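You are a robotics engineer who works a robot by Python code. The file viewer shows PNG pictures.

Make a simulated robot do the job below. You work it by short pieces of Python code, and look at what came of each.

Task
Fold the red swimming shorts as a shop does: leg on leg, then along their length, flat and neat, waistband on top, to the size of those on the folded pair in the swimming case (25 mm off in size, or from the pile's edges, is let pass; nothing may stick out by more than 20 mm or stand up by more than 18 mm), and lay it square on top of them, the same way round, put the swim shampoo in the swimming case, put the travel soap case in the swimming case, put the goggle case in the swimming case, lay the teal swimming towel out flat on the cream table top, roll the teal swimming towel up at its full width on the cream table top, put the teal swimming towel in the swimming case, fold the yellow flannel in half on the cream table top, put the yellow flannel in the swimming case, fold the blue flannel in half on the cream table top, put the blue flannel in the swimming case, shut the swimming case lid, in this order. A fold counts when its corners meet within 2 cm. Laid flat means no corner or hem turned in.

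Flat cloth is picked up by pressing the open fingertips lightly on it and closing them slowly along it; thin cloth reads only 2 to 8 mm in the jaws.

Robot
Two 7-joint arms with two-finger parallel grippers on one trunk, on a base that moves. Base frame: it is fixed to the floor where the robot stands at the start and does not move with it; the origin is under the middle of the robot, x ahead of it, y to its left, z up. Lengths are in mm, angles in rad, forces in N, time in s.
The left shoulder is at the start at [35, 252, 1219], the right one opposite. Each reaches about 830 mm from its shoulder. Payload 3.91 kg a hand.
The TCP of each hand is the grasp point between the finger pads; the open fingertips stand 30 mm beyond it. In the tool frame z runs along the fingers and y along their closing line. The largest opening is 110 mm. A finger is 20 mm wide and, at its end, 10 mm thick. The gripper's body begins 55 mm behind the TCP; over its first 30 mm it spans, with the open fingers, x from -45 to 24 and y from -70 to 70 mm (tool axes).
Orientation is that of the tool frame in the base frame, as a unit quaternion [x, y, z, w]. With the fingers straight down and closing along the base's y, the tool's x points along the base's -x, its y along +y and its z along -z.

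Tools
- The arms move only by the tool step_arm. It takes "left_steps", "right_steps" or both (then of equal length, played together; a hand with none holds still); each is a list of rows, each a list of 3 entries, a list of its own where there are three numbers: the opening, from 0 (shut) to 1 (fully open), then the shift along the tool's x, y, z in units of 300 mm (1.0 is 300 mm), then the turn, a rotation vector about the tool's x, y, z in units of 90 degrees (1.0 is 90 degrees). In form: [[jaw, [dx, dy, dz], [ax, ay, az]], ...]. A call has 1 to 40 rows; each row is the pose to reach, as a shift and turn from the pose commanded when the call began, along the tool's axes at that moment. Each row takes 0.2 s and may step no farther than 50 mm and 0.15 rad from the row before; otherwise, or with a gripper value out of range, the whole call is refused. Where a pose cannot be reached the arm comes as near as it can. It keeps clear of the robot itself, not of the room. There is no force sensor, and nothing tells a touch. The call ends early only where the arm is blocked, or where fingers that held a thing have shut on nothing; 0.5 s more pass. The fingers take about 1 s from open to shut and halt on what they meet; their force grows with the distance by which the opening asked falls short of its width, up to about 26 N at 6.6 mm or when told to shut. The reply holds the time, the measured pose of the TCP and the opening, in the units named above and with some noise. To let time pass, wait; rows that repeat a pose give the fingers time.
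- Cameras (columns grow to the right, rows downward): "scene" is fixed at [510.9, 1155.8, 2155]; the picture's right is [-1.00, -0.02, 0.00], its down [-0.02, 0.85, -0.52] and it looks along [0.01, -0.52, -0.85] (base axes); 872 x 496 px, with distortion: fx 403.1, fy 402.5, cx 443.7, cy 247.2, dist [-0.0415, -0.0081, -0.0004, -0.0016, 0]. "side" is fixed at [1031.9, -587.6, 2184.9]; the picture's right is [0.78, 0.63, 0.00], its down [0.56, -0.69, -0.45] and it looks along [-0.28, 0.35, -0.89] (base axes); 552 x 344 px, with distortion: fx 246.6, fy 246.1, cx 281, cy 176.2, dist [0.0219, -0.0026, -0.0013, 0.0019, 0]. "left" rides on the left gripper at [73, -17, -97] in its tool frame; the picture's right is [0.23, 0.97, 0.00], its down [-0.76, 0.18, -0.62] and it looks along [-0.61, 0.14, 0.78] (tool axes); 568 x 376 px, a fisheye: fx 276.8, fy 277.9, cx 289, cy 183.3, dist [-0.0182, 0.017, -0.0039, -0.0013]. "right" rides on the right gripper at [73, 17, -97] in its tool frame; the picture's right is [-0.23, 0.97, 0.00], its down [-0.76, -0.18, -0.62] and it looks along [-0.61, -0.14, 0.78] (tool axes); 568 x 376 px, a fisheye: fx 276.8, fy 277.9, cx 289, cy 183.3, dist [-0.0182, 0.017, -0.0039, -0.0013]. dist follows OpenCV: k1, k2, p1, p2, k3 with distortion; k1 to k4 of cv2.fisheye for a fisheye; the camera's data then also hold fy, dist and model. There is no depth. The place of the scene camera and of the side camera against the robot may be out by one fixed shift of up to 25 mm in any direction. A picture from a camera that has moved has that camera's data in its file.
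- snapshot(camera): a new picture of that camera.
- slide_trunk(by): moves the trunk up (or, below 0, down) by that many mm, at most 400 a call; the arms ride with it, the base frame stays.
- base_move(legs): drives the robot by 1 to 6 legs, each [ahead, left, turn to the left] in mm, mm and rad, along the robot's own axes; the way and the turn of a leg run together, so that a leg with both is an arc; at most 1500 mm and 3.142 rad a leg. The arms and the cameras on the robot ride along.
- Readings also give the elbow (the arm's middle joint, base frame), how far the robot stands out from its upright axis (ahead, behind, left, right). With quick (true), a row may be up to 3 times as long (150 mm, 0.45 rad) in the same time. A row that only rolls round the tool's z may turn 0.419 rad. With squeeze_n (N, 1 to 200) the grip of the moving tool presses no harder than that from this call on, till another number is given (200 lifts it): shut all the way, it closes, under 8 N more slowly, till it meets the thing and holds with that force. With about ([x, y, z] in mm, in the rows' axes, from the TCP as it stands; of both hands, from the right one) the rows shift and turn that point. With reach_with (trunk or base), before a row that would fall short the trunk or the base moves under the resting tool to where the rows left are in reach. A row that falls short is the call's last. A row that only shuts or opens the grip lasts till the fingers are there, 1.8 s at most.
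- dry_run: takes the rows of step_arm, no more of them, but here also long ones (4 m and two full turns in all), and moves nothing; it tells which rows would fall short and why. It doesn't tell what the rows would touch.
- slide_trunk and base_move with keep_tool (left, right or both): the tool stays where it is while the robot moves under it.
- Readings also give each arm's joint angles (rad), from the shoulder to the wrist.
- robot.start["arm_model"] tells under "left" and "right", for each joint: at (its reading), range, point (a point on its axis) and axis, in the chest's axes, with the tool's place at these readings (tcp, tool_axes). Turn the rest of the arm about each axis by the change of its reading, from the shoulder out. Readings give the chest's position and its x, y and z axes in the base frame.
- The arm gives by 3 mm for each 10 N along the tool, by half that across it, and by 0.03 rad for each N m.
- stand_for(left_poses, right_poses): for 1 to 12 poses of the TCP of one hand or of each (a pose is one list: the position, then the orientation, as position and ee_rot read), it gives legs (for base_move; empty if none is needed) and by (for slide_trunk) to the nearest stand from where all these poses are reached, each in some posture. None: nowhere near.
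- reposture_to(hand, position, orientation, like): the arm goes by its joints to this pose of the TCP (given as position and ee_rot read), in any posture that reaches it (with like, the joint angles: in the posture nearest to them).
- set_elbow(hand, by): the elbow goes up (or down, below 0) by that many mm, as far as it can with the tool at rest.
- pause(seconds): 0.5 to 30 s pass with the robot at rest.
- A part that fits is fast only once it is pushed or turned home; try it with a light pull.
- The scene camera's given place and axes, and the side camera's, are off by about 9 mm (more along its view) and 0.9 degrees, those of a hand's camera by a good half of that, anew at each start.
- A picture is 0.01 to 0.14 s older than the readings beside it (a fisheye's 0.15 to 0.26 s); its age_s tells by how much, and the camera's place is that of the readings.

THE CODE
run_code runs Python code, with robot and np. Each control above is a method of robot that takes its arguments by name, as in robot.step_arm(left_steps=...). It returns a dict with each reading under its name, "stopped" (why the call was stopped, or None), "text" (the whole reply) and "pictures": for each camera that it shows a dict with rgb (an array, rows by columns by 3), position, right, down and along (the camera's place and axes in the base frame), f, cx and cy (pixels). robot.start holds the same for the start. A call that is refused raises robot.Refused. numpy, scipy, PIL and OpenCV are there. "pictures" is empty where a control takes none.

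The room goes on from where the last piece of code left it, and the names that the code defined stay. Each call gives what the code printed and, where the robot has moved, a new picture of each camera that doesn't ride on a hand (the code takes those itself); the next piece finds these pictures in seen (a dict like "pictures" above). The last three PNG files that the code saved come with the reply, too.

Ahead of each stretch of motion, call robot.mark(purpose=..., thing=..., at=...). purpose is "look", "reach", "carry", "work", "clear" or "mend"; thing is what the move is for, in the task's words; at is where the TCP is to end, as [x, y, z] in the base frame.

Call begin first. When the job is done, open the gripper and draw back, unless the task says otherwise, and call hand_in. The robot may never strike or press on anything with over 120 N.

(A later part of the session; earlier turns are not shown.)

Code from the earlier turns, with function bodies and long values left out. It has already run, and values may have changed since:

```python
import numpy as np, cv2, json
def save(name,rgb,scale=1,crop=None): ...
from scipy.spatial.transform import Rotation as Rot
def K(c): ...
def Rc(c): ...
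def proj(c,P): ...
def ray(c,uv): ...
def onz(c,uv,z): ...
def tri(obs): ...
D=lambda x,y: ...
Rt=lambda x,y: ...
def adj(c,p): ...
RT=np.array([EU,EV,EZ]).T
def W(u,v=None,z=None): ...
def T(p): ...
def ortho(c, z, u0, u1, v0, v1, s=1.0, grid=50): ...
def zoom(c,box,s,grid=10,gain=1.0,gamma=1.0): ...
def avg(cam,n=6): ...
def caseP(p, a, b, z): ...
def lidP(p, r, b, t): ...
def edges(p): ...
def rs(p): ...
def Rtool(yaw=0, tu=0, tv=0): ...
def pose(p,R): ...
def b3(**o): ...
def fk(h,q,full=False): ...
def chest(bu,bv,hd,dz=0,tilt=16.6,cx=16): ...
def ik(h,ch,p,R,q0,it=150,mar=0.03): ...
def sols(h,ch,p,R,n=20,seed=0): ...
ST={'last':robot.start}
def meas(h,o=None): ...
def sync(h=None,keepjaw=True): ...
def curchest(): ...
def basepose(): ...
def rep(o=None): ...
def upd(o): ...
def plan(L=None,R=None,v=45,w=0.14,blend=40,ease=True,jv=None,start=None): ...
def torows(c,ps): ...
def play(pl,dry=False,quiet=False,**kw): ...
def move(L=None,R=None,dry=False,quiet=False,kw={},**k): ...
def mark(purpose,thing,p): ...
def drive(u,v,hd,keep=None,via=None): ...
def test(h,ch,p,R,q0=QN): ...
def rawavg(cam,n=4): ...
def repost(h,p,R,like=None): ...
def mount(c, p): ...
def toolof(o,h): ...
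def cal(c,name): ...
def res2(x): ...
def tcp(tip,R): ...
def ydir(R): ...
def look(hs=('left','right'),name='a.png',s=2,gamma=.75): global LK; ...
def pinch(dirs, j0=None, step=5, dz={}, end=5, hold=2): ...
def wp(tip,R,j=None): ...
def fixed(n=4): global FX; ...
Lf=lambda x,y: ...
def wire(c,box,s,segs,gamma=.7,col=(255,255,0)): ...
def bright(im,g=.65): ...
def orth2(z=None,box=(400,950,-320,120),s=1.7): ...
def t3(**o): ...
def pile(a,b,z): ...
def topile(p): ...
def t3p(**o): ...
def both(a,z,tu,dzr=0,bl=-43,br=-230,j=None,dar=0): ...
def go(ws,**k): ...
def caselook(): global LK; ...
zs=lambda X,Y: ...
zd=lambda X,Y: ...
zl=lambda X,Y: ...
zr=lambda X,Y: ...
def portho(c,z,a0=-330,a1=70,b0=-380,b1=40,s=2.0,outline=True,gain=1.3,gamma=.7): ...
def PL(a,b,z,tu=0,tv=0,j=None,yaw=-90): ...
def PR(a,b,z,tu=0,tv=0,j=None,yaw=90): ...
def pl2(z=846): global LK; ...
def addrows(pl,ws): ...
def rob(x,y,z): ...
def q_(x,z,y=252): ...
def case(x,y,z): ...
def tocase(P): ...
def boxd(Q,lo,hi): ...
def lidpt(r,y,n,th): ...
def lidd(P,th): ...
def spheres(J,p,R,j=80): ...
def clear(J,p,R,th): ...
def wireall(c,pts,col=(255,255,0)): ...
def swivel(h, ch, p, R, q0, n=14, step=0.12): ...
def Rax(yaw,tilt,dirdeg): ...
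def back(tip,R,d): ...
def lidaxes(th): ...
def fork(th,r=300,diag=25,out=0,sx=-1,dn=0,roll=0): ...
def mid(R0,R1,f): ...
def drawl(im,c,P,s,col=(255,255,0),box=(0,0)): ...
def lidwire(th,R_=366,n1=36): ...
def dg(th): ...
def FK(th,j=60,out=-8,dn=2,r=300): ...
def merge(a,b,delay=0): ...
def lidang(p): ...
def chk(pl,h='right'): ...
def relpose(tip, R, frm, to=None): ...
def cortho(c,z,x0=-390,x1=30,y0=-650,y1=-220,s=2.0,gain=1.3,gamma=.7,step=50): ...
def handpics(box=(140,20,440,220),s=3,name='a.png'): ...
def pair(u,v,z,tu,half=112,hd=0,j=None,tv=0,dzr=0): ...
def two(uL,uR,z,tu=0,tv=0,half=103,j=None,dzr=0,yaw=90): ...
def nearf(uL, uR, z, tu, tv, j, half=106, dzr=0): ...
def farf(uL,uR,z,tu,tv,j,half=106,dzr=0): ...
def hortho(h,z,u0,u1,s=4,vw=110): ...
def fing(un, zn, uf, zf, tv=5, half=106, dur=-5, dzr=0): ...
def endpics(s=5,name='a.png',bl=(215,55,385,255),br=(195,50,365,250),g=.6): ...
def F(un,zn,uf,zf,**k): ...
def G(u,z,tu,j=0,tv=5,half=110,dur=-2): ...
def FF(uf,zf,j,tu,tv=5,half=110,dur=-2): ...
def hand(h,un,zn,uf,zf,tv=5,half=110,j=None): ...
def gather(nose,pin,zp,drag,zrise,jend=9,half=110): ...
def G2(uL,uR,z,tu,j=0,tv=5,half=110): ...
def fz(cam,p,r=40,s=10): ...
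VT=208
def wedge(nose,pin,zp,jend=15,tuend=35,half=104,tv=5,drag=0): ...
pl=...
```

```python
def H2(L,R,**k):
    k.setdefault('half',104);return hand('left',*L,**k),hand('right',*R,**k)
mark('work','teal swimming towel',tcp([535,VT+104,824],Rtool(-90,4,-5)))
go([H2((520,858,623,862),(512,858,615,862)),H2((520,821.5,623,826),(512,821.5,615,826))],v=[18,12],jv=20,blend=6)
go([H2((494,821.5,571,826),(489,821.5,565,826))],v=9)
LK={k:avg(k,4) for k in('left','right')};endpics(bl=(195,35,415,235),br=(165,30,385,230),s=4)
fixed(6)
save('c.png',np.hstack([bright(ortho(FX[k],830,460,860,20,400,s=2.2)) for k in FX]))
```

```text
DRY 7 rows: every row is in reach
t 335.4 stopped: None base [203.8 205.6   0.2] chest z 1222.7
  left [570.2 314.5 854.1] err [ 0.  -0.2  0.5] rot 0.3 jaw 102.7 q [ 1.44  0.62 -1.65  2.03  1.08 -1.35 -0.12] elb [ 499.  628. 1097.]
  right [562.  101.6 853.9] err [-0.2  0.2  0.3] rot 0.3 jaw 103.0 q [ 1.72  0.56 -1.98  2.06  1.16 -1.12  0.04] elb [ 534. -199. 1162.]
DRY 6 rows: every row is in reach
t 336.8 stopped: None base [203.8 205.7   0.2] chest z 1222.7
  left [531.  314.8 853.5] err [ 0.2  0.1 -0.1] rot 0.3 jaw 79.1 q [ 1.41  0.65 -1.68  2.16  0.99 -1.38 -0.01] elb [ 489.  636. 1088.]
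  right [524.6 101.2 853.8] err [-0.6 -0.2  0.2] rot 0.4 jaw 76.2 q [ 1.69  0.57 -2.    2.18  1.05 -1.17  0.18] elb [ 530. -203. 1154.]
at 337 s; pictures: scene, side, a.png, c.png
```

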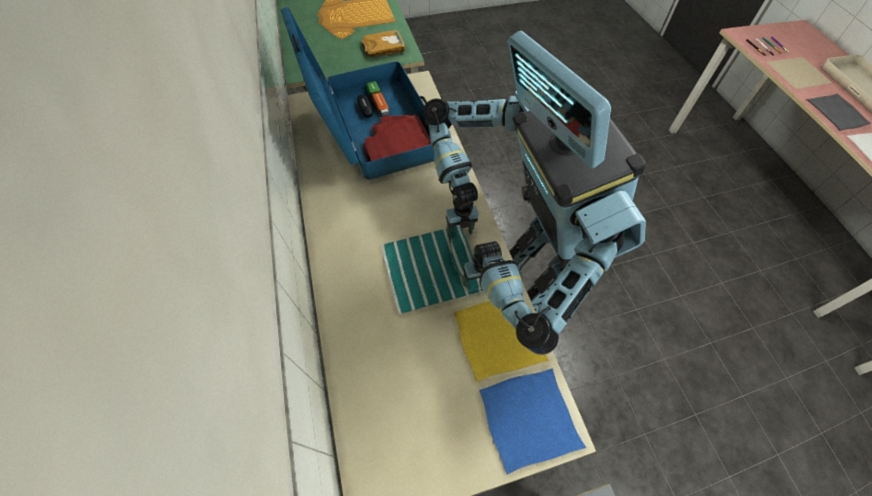

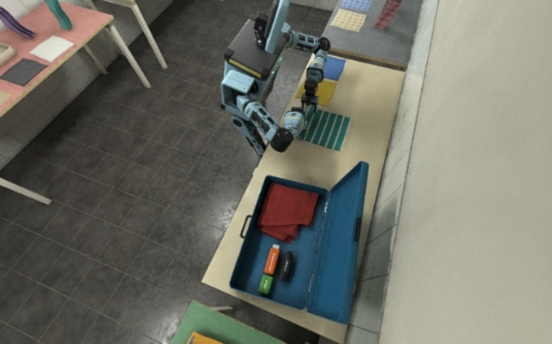

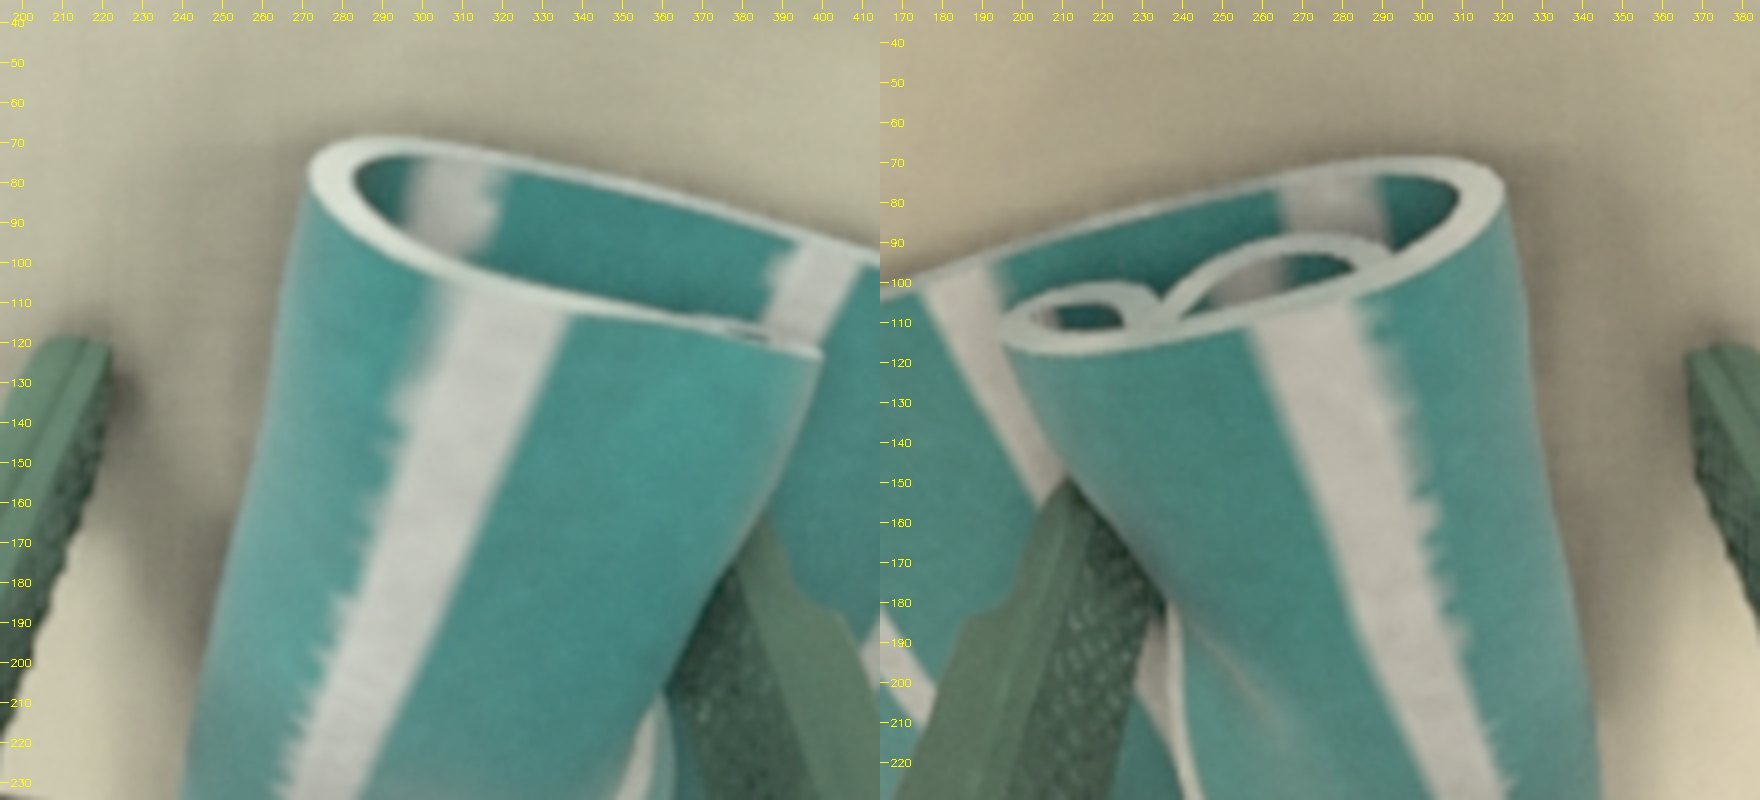

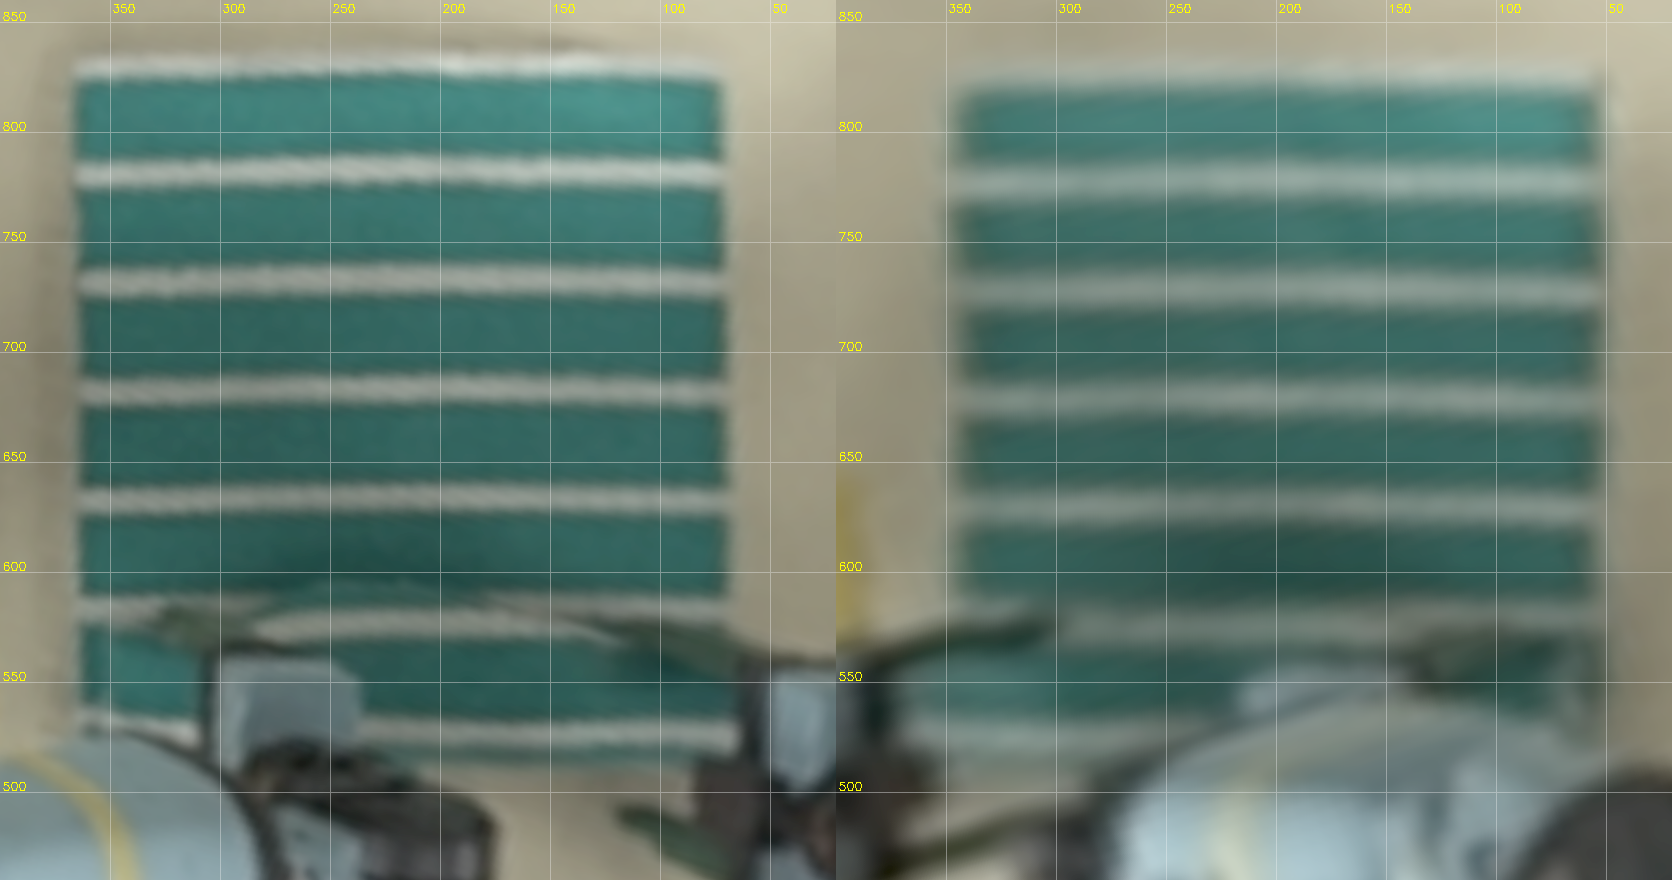

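```python
mark('work','teal swimming towel',tcp([525,VT+104,860],Rtool(-90,10,-5)))
go([H2((497,850,577,856),(492,850,571,856)),H2((503,858,553,866),(499,858,549,866))],v=[12,12],jv=14,blend=8)
LK={k:avg(k,4) for k in('left','right')};endpics(bl=(215,25,435,225),br=(145,20,365,220),s=4)
fixed(6)
save('b.png',np.hstack([hortho(h,832,480,640,s=5) for h in('left','right')]))
save('c.png',np.hstack([bright(ortho(FX[k],830,460,860,20,400,s=2.2)) for k in FX]))
```

```text
DRY 6 rows: every row is in reach
t 339.0 stopped: None base [203.8 205.7   0.2] chest z 1223.7
  left [523.7 314.3 891.3] err [ 0.4 -0.3 -0.2] rot 0.1 jaw 57.8 q [ 1.46  0.66 -1.67  2.3   0.93 -1.46  0.1 ] elb [ 494.  639. 1104.]
  right [519.  101.1 891.5] err [-0.3 -0.3 -0. ] rot 0.3 jaw 55.1 q [ 1.74  0.59 -1.97  2.31  0.98 -1.25  0.29] elb [ 530. -207. 1171.]
at 339 s; pictures: scene, side, a.png, b.png, c.png
```

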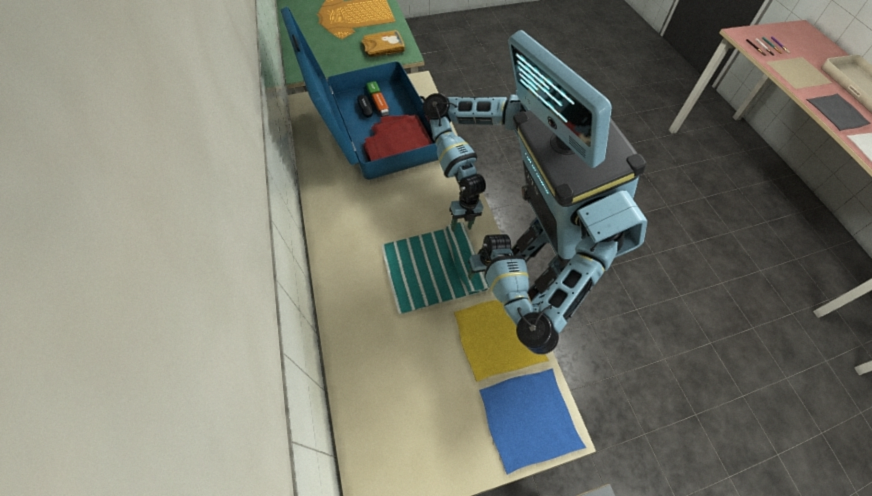

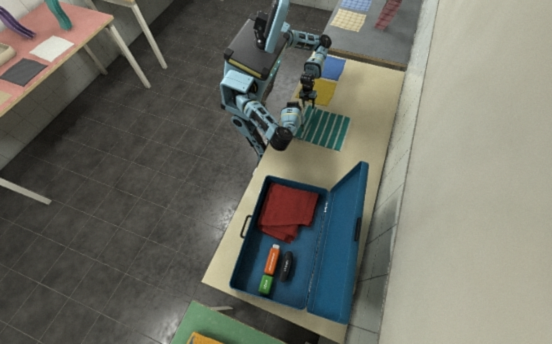

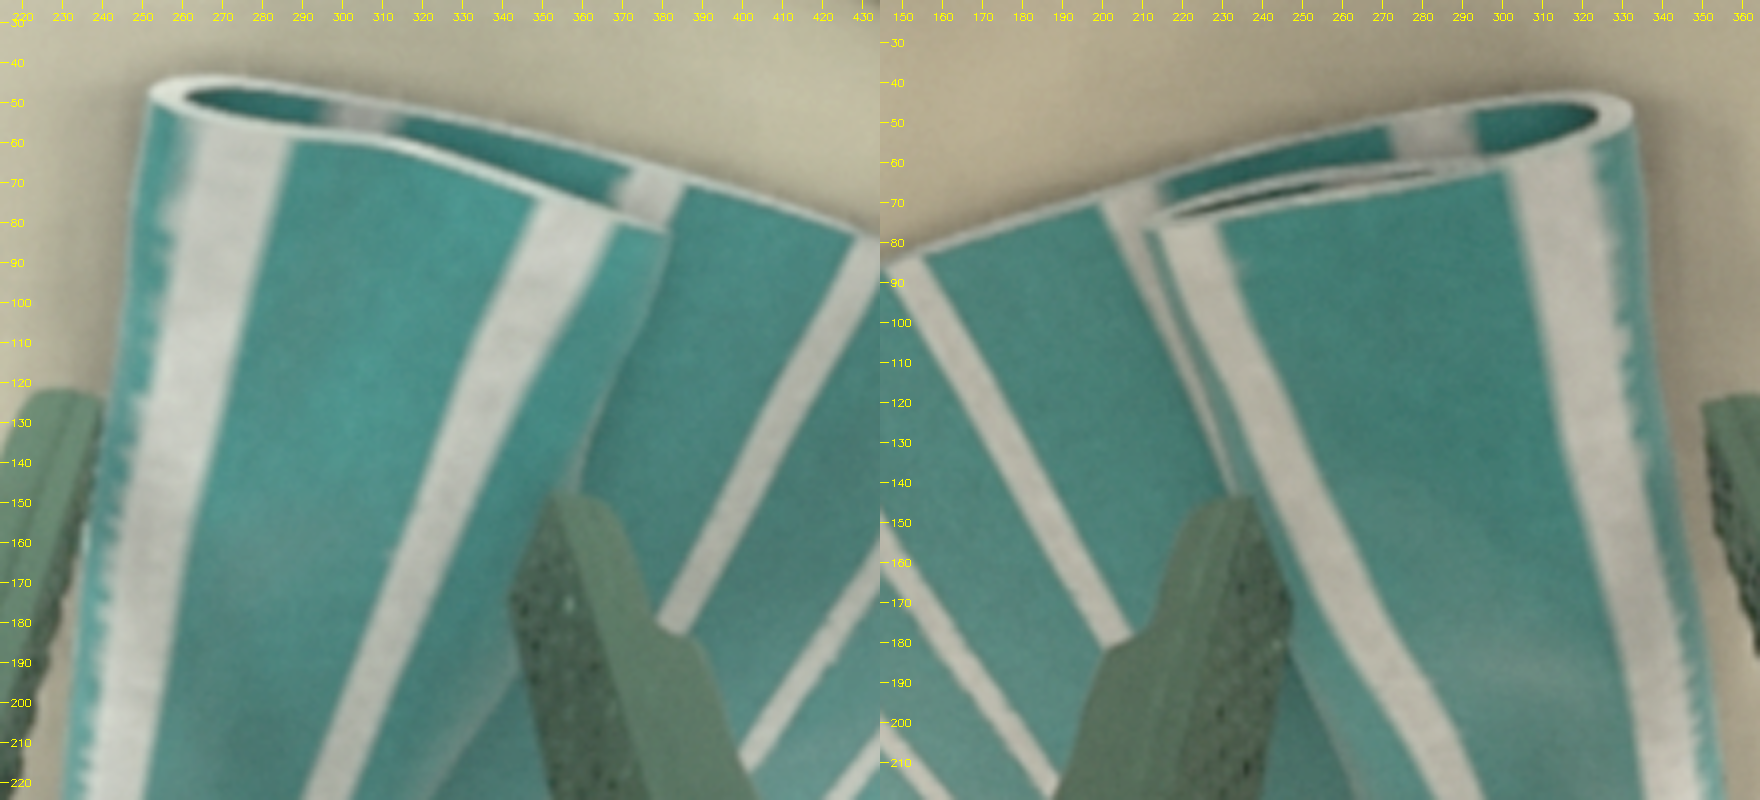

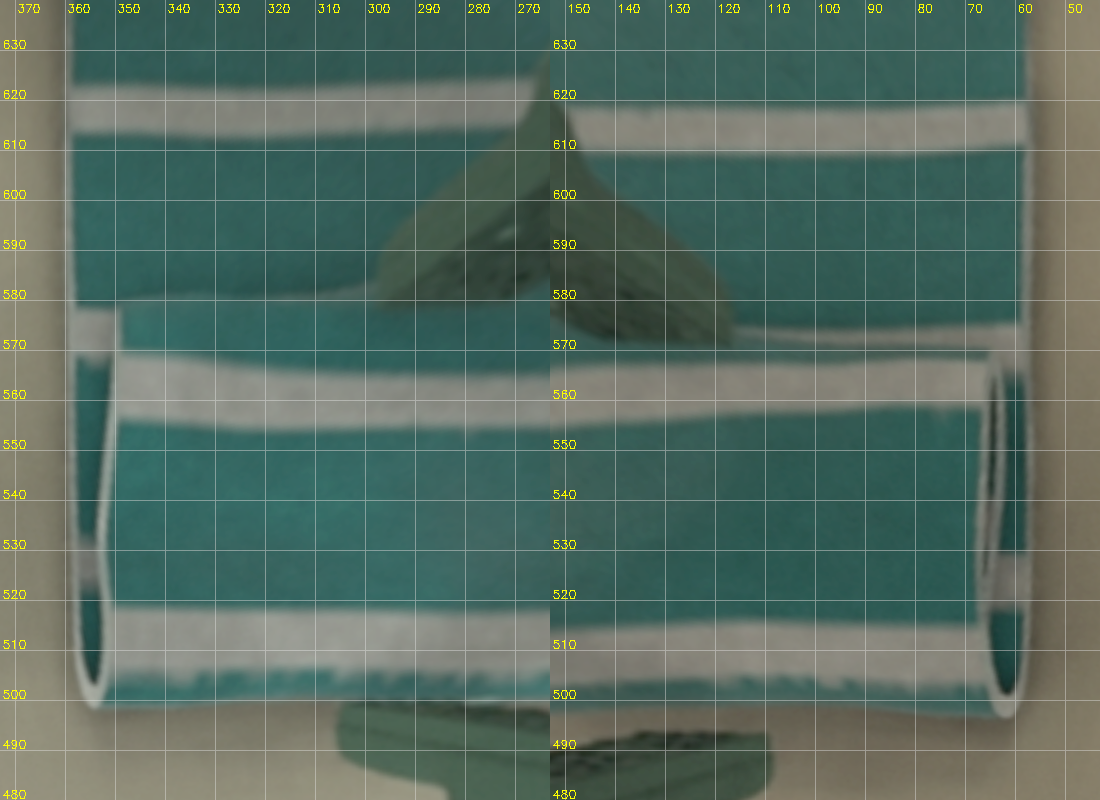

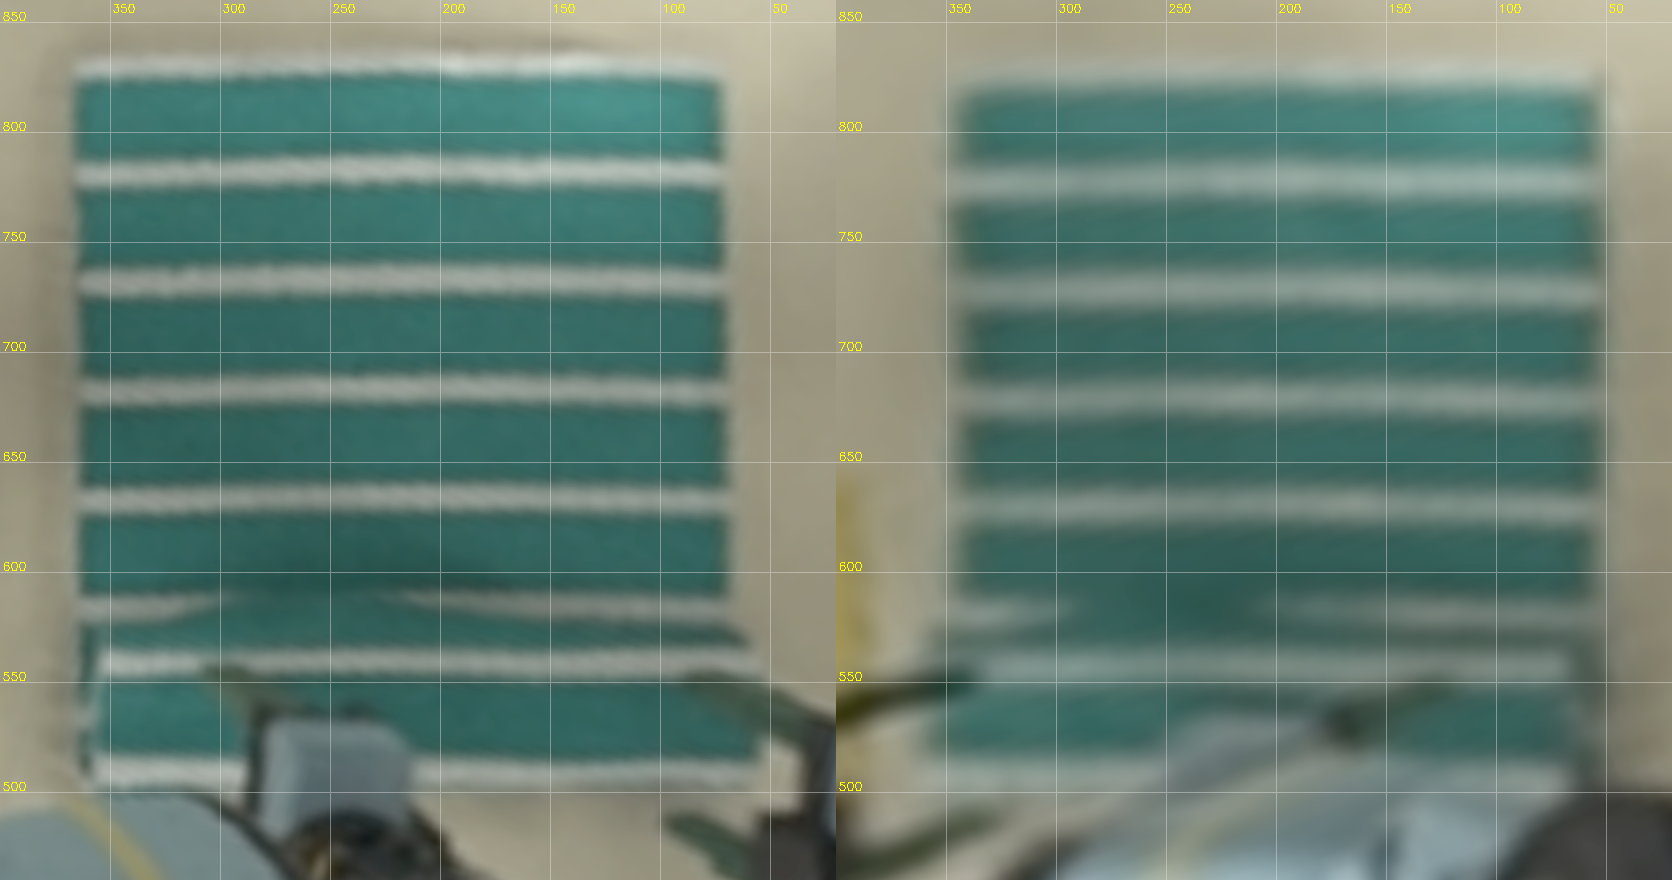

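```python
def Rw(h,tv,roll=0,tu=0):
    s=1 if h=='left' else -1
    R=RT@Rot.from_euler('y',-tu,degrees=True).as_matrix()@RT.T@Rtool(-90*s,0,-s*tv)
    return R@Rot.from_euler('z',-s*roll,degrees=True).as_matrix()
def WP(h,u,z,tv,roll=0,j=None,half=120,tu=0,d=10):
    s=1 if h=='left' else -1;R=Rw(h,tv,roll,tu)
    return wp(np.array([u,VT+s*half,z])+d*T(R[:,2]),R,j)
def WW(u,z,tv,roll=0,j=None,half=120,tu=0,dur=0):
    return WP('left',u,z,tv,roll,j,half,tu),WP('right',u+dur,z,tv,roll,j,half,tu)
def rolls(u0,u1,z0,z1,tv,r0,r1,n=6,**k):
    return [WW(u0+(u1-u0)*f,z0+(z1-z0)*f,tv,r0+(r1-r0)*f,**k) for f in np.linspace(0,1,n+1)[1:]]
def dry(ws,**k): return move([w[0] for w in ws],[w[1] for w in ws],dry=True,**k)
ch=curchest() if callable(curchest) else curchest
for u in (450,520,600):
  for h in('left','right'):
    q0=np.array(ST['last'][h+'_joint angles'])
    for tv,z in((45,835),(70,900),(90,945)):
        p,R,_=WP(h,u,z,tv);q0,e,J=ik(h,ch,p,R,q0);print(u,h,tv,round(e),q0.round(2),J[3].round())
for r in (280,320):
    dry([WW(520,860,45),WW(520,945,90)]+rolls(520,520,945,945,90,0,r,n=8)+[WW(540,845,48,r)])
```

```text
450 left 45 0 [ 1.2   1.13 -1.76  2.3   1.15 -0.47 -0.49] [ 365.  745. 1109.]
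450 left 70 0 [ 0.89  1.25 -1.44  2.24  2.41 -0.41 -1.78] [ 313.  764. 1111.]
450 left 90 0 [ 0.47  1.19 -1.01  2.16  2.82 -0.69 -2.18] [ 277.  757. 1077.]
450 right 45 0 [ 1.52  1.06 -2.14  2.31  0.93 -0.32 -0.18] [ 411. -324. 1140.]
450 right 70 0 [ 1.81  1.07 -2.53  2.26  0.59  0.35  0.15] [ 415. -330. 1184.]
450 right 90 0 [ 1.65  1.11 -2.41  2.17  0.53  0.72  0.16] [ 399. -336. 1161.]
520 left 45 0 [ 1.27  1.04 -1.69  2.11  1.5  -0.53 -0.75] [ 394.  730. 1107.]
520 left 70 0 [ 0.95  1.14 -1.33  2.06  2.4  -0.55 -1.66] [ 342.  747. 1091.]
520 left 90 0 [ 0.65  1.08 -1.02  1.98  2.78 -0.77 -2.02] [ 314.  739. 1056.]
520 right 45 0 [ 1.65  0.96 -2.15  2.12  1.52 -0.29 -0.65] [ 444. -305. 1157.]
520 right 70 0 [ 1.08  1.15 -1.5   2.07  2.5  -0.49 -1.74] [ 360. -338. 1104.]
520 right 90 0 [ 0.7   1.09 -1.09  2.    2.83 -0.74 -2.07] [ 324. -330. 1062.]
600 left 45 0 [ 1.28  0.92 -1.56  1.86  1.76 -0.66 -0.98] [ 425.  705. 1095.]
600 left 70 0 [ 1.    0.98 -1.22  1.81  2.37 -0.73 -1.58] [ 379.  719. 1067.]
600 left 90 0 [ 0.78  0.91 -0.96  1.73  2.68 -0.91 -1.85] [ 355.  706. 1029.]
600 right 45 0 [ 1.55  0.89 -1.92  1.87  1.93 -0.47 -1.03] [ 458. -287. 1137.]
600 right 70 0 [ 1.14  1.01 -1.42  1.82  2.51 -0.65 -1.68] [ 398. -312. 1087.]
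600 right 90 0 [ 0.87  0.95 -1.1   1.75  2.79 -0.86 -1.94] [ 370. -302. 1045.]
DRY 52 rows: left hand would fall short: row 26, 27, 28, 29, 30 (row 26: joint 4 at its end (1 is at the shoulder); short by 1.0 mm and 2.775 rad; another posture of the arm reaches the last pose; with reach_with the robot looks for a place from which the rows are in reach)
right hand would fall short: row 26, 27, 28, 29, 30 (row 26: joint 4 at its end (1 is at the shoulder); short by 2.0 mm and 2.775 rad; another posture of the arm reaches the last pose; with reach_with the robot looks for a place from which the rows are in reach)
DRY 57 rows: left hand would fall short: row 23, 24, 25, 26, 27 (row 23: joint 4 at its end (1 is at the shoulder); short by 2.0 mm and 2.862 rad; another posture of the arm reaches the last pose; with reach_with the robot looks for a place from which the rows are in reach)
right hand would fall short: row 23, 24, 25, 26, 27, 28 (row 23: joint 4 at its end (1 is at the shoulder); short by 1.0 mm and 2.88 rad; another posture of the arm reaches the last pose; with reach_with the robot looks for a place from which the rows are in reach)
at 339 s; pictures: scene, side
```

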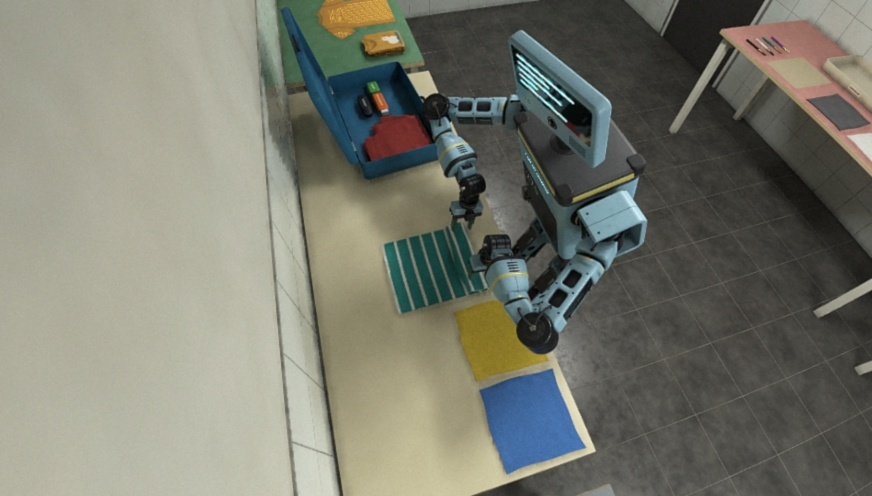

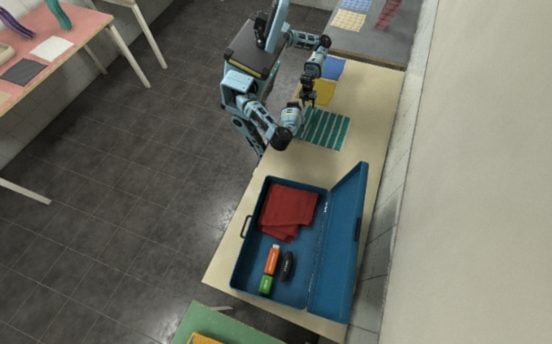

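```python
torows0=torows
def torows(c,rows):
    out=torows0(c,rows);prev=np.zeros(3)
    for r in out:
        a=np.array(r[2],float);n=np.linalg.norm(a)
        if n>1e-6:
            cands=[a,a-a/n*4]
            a=min(cands,key=lambda x:np.linalg.norm(x-prev))
        r[2]=[float(x) for x in a];prev=a
    return out
for r in (200,240,275):
    print('roll',r)
    dry([WW(520,860,45),WW(520,945,90)]+rolls(520,520,945,945,90,0,r,n=8))
    dry([WW(520,860,45),WW(520,945,90)]+rolls(520,520,945,945,90,0,r,n=8)+[WW(540,845,48,r)])
```

```text
roll 200
DRY 37 rows: every row is in reach
DRY 42 rows: every row is in reach
roll 240
DRY 42 rows: every row is in reach
DRY 47 rows: every row is in reach
roll 275
DRY 47 rows: every row is in reach
DRY 52 rows: every row is in reach
at 339 s; pictures: scene, side
```

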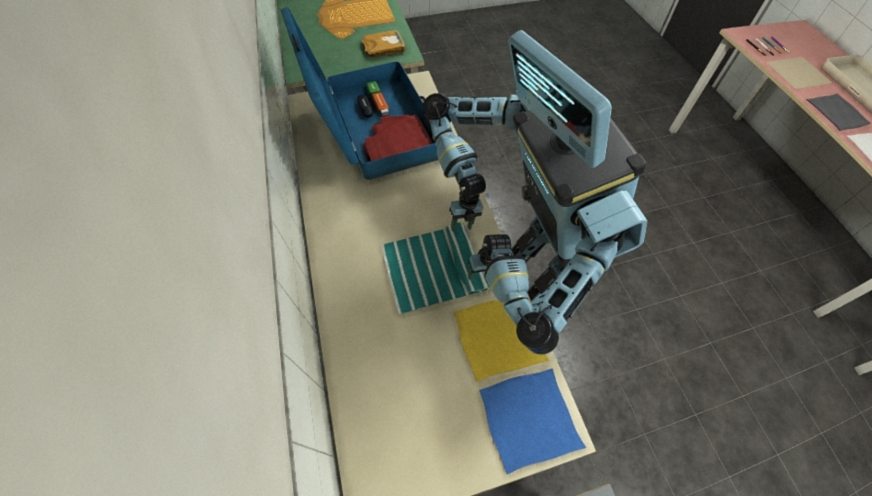

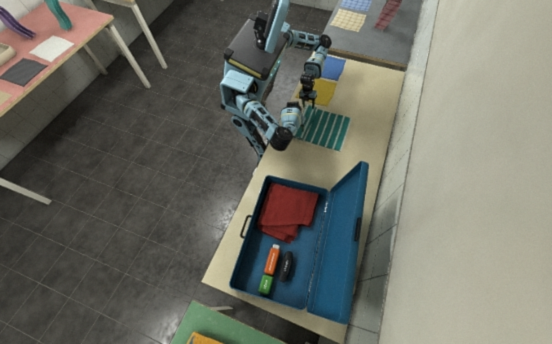

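```python
for r,tu in ((290,0),(305,0),(280,-20),(290,-30)):
    print('roll',r,tu)
    dry([WW(520,860,45),WW(520,945,90)]+rolls(520,520,945,945,90,0,r,n=8)+[WW(540,845,48,r,tu=tu)])
print('far hem')
dry([WW(800,870,40,half=130),WW(802,832,45,half=130),WW(815,832,45,half=130),WW(800,1100,80,half=130),WW(815,1370,90,half=130),WW(800,1320,90,half=130),WW(500,950,90,half=130)])
save('a.png',np.hstack([bright(ortho(FX[k],821,560,860,30,390,s=2.4,grid=20)) for k in FX]))
save('b.png',np.hstack([bright(ortho(LK[h],821,560,860,30,390,s=2.4,grid=20)) for h in LK]))
```

```text
roll 290 0
DRY 54 rows: left hand would fall short: row 39, 40 (row 39: joint 5, 7 at its end (1 is at the shoulder); short by 32.0 mm and 0.785 rad; another posture of the arm reaches the last pose; with reach_with the robot looks for a place from which the rows are in reach)
right hand would fall short: row 39, 40 (row 39: joint 5, 7 at its end (1 is at the shoulder); short by 32.0 mm and 0.785 rad; another posture of the arm reaches the last pose; with reach_with the robot looks for a place from which the rows are in reach)
roll 305 0
DRY 55 rows: left hand would fall short: row 35, 36, 37, 38, 39, 40 (row 35: joint 5, 7 at its end (1 is at the shoulder); short by 1.0 mm and 0.052 rad; another posture of the arm reaches the last pose; with reach_with the robot looks for a place from which the rows are in reach)
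right hand would fall short: row 36, 37, 38, 39, 40 (row 36: joint 5, 7 at its end (1 is at the shoulder); short by 1.0 mm and 0.349 rad; another posture of the arm reaches the last pose; with reach_with the robot looks for a place from which the rows are in reach)
roll 280 -20
DRY 53 rows: left hand would fall short: row 38, 39, 40 (row 38: joint 5, 7 at its end (1 is at the shoulder); short by 5.0 mm and 0.07 rad; another posture of the arm reaches the last pose; with reach_with the robot looks for a place from which the rows are in reach)
right hand would fall short: row 38, 39, 40 (row 38: joint 5, 7 at its end (1 is at the shoulder); short by 5.0 mm and 0.07 rad; another posture of the arm reaches the last pose; with reach_with the robot looks for a place from which the rows are in reach)
roll 290 -30
DRY 55 rows: left hand would fall short: row 36, 37, 38, 39, 40 (row 36: joint 5, 7 at its end (1 is at the shoulder); short by 3.0 mm and 0.052 rad; another posture of the arm reaches the last pose; with reach_with the robot looks for a place from which the rows are in reach)
right hand would fall short: row 36, 37, 38, 39, 40 (row 36: joint 5, 7 at its end (1 is at the shoulder); short by 3.0 mm and 0.052 rad; another posture of the arm reaches the last pose; with reach_with the robot looks for a place from which the rows are in reach)
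far hem
DRY 32 rows: every row is in reach
at 339 s; pictures: scene, side, a.png, b.png
```

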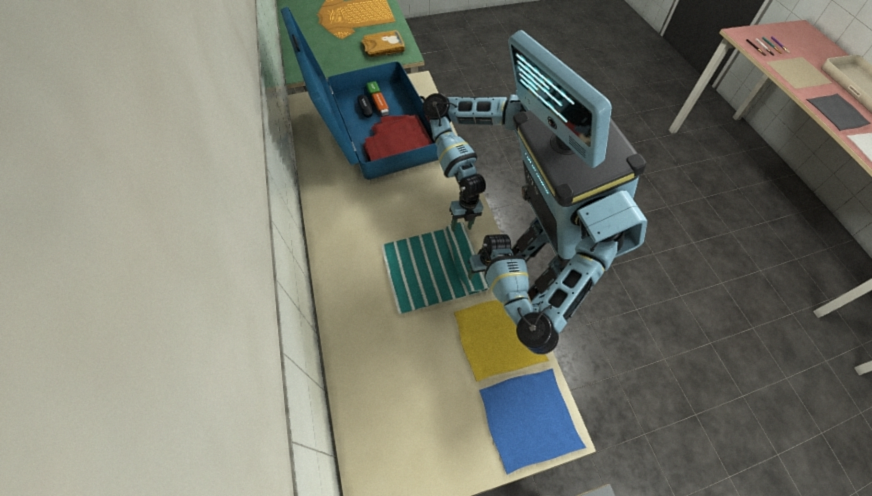

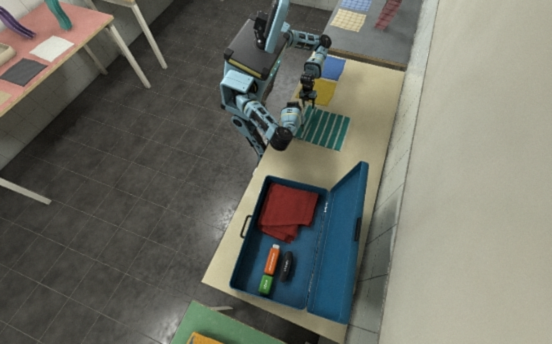

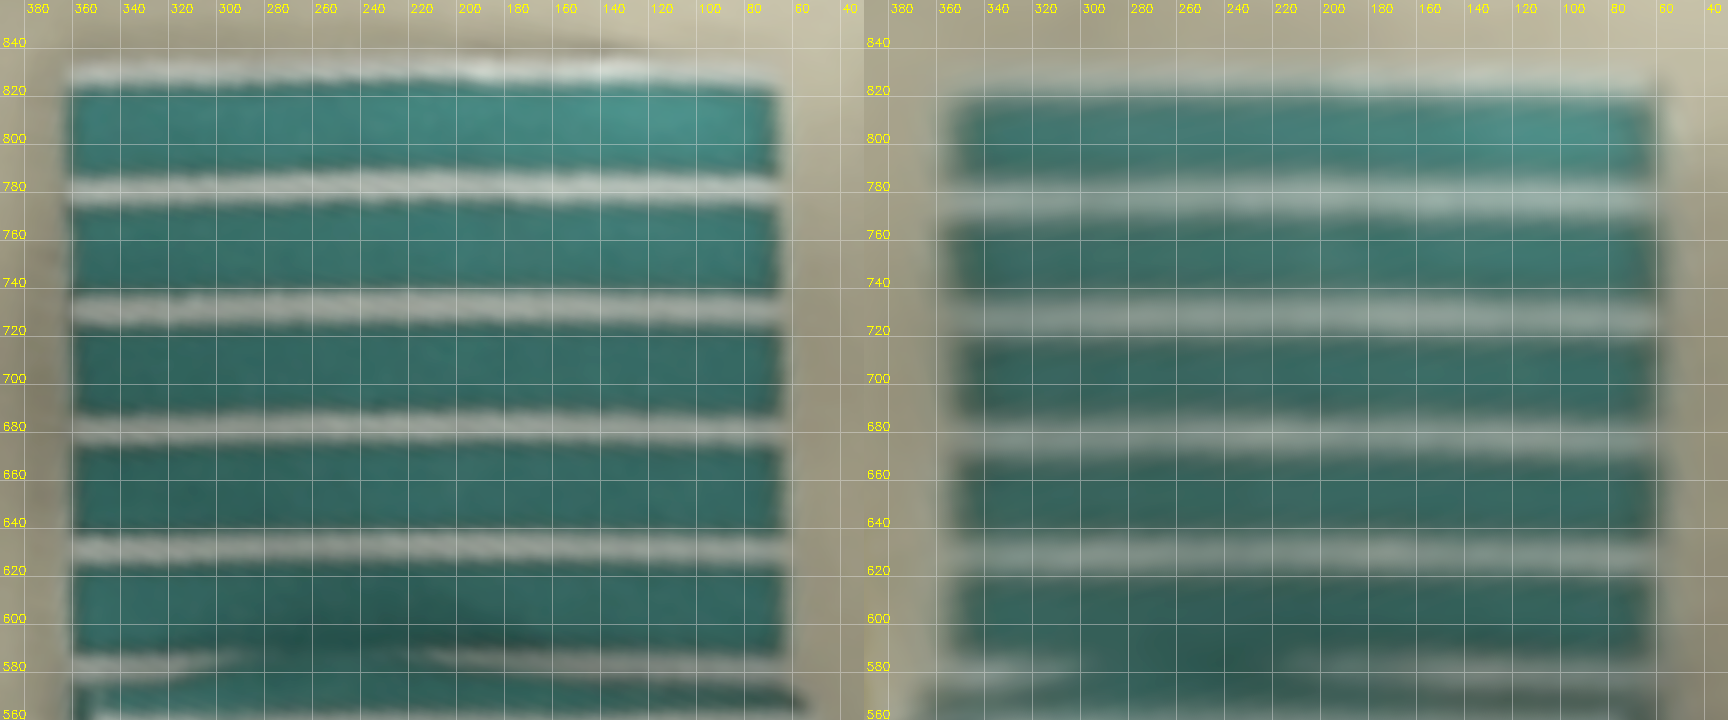

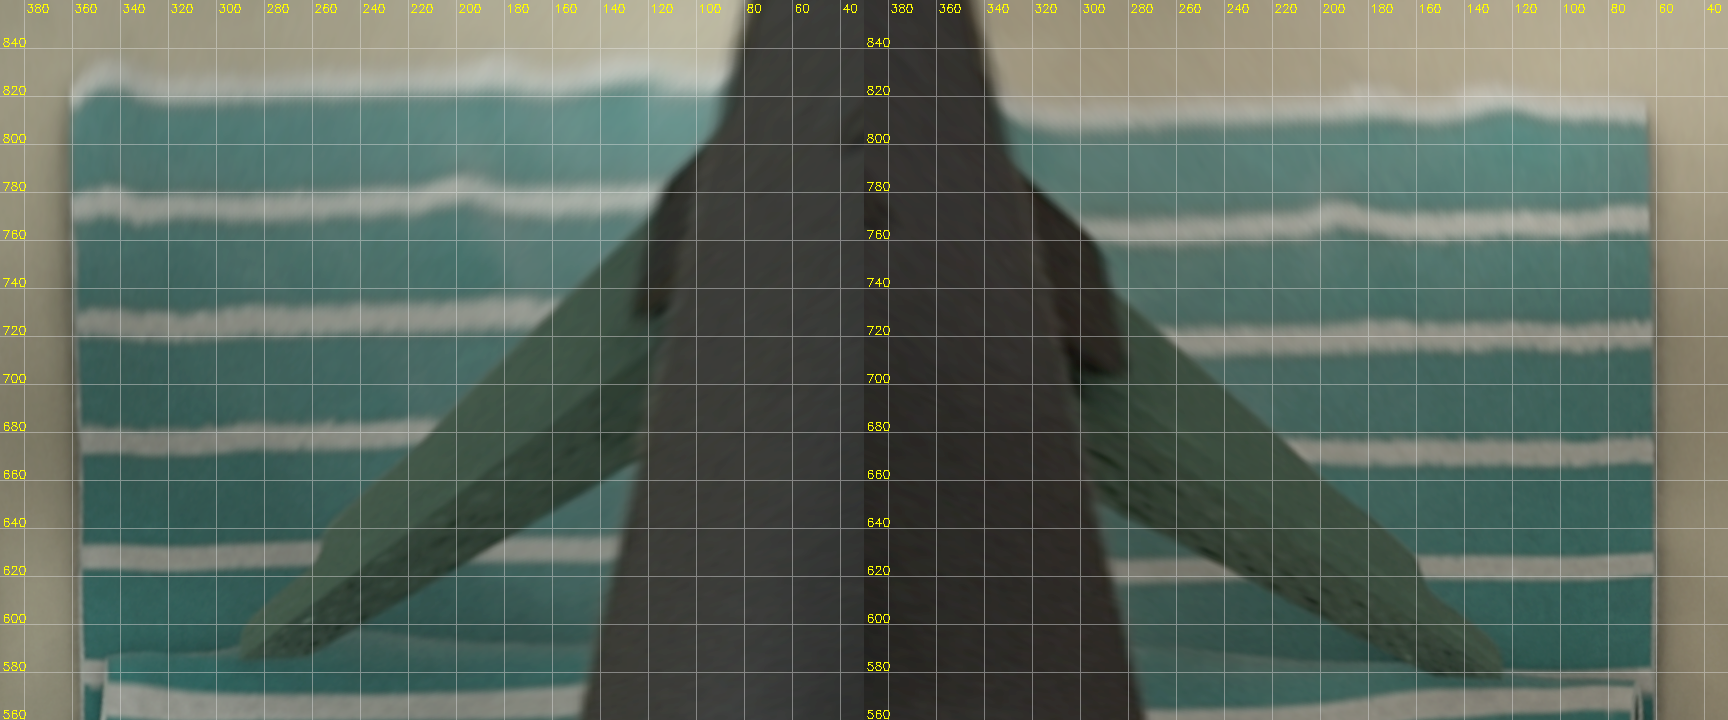

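```python
VT=211
mark('mend','teal swimming towel',WW(808,832,45,half=130)[0][0])
go([WW(640,885,22,j=50,half=120),WW(800,866,45,j=50,half=130),WW(808,846,45,j=50,half=130,dur=-1)],v=[45,45,14],blend=40)
LK={k:avg(k,2) for k in('left','right')}
save('a.png',np.hstack([zoom(LK[h],(130,20,450,260),2.7,grid=20,gamma=.65,gain=1.4) for h in LK]))
save('b.png',np.hstack([hortho(h,821,740,870,s=5) for h in('left','right')]))
```

```text
DRY 9 rows: every row is in reach
t 341.4 stopped: None base [203.8 205.6   0.2] chest z 1223.4
  left [808.1 354.7 860.6] err [ 0.1 -0.4  0.5] rot 0.1 jaw 50.8 q [ 1.36  0.41 -1.22  0.8   1.96 -1.17 -1.49] elb [ 520.  565. 1075.]
  right [806.3  67.3 860.4] err [-0.7  0.4  0.3] rot 0.2 jaw 50.1 q [ 1.46  0.44 -1.49  0.84  2.19 -1.06 -1.5 ] elb [ 531. -160. 1096.]
at 341 s; pictures: scene, side, a.png, b.png
```

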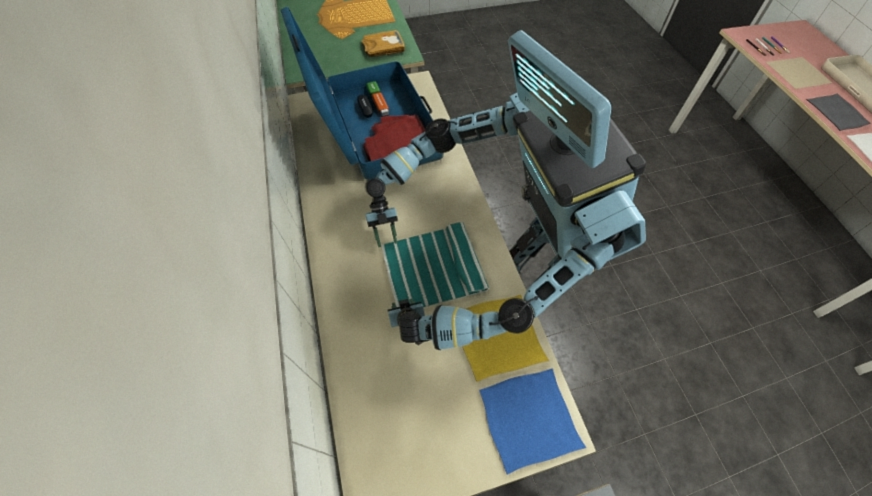

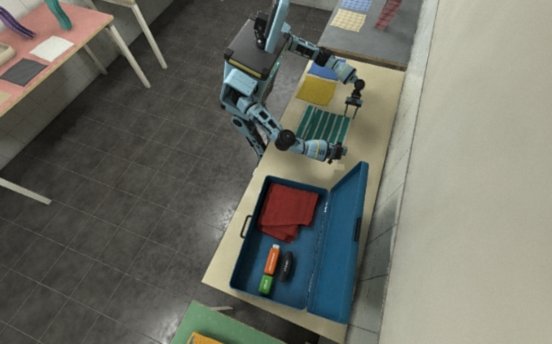

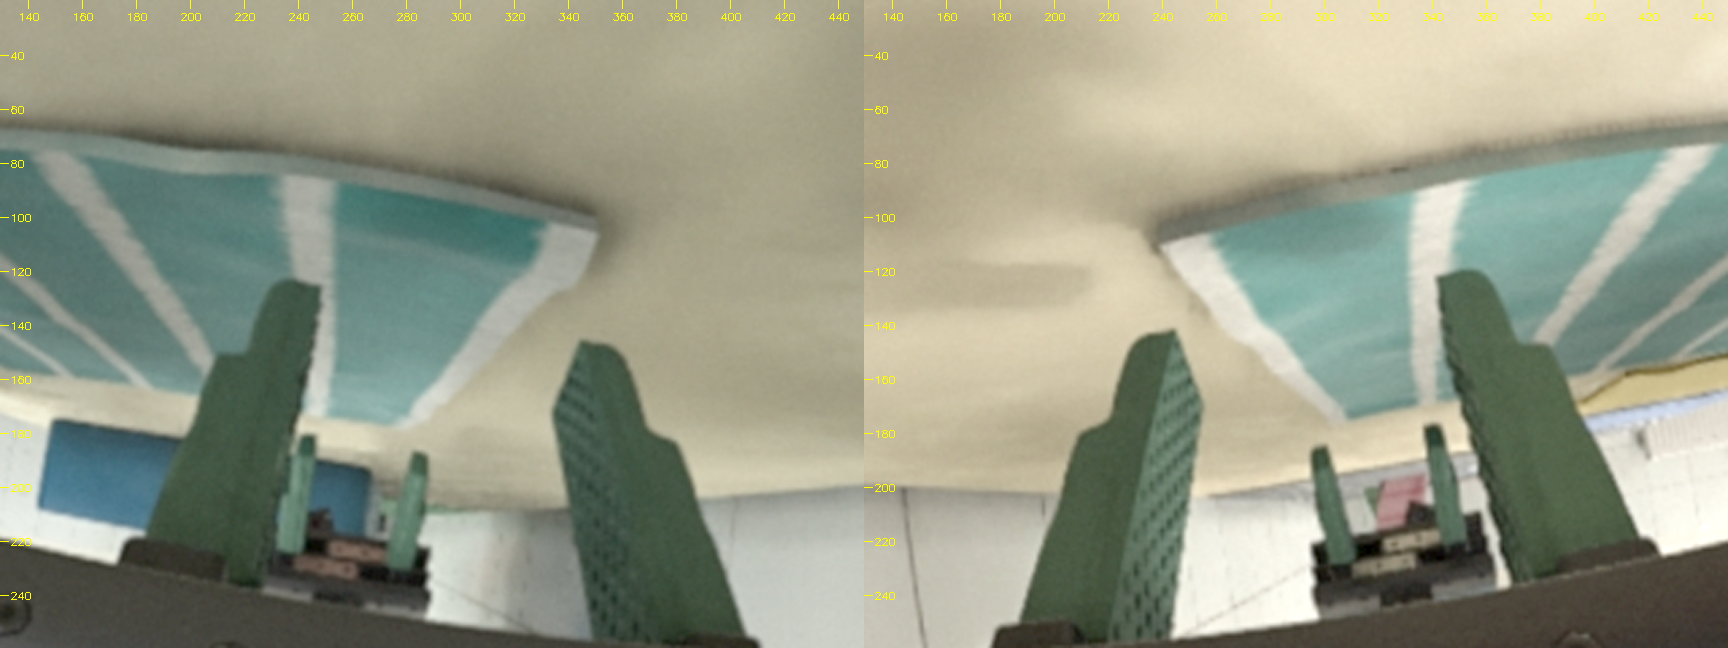

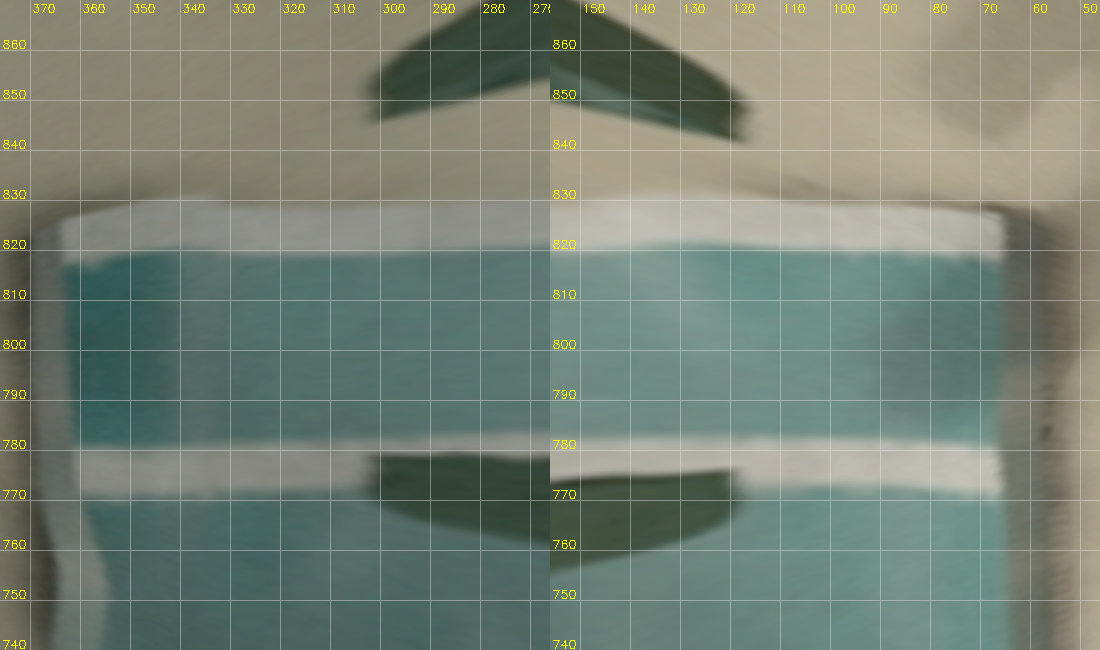

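```python
VT=213
mark('reach','teal swimming towel',WW(829,832,45,half=130)[0][0])
go([WW(807,831.5,45,j=50,half=130)],v=8)
ws=[WW(829.5,831.5,45,j=5,half=130),WW(829.5,831.6,45,j=0,half=130)]
pl=plan([w[0] for w in ws],[w[1] for w in ws],v=5,jv=6,ease=False,blend=0)
for h in pl: pl[h]+=[pl[h][-1]]*2
play(pl,squeeze_n=16)
def endv(box=(190,40,400,220),s=4,name='a.png'):
    global LK
    LK={k:avg(k,3) for k in('left','right')}
    save(name,np.hstack([zoom(LK[h],box,s,grid=20,gamma=.65,gain=1.4) for h in LK]))
endv()
```

```text
DRY 3 rows: every row is in reach
t 342.6 stopped: None base [203.8 205.6   0.2] chest z 1223.4
  left [807.1 356.4 846.2] err [ 0.1 -0.7  0.6] rot 0.1 jaw 49.8 q [ 1.35  0.39 -1.21  0.74  1.96 -1.17 -1.53] elb [ 519.  558. 1069.]
  right [807.1  68.9 847.1] err [0.1 0.  1.5] rot 0.2 jaw 50.2 q [ 1.43  0.41 -1.48  0.78  2.19 -1.06 -1.54] elb [ 531. -150. 1088.]
t 345.9 stopped: None base [203.8 205.7   0.2] chest z 1223.4
  left [829.3 356.8 846.1] err [-0.2 -0.3  0.4] rot 0.4 jaw 12.7 q [ 1.42  0.21 -1.18  0.37  1.97 -1.27 -1.71] elb [ 540.  502. 1084.]
  right [829.6  70.5 848.4] err [0.1 1.7 2.7] rot 0.7 jaw 4.7 q [ 1.45  0.27 -1.43  0.49  2.21 -1.17 -1.67] elb [ 543. -105. 1089.]
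at 346 s; pictures: scene, side, a.png
```

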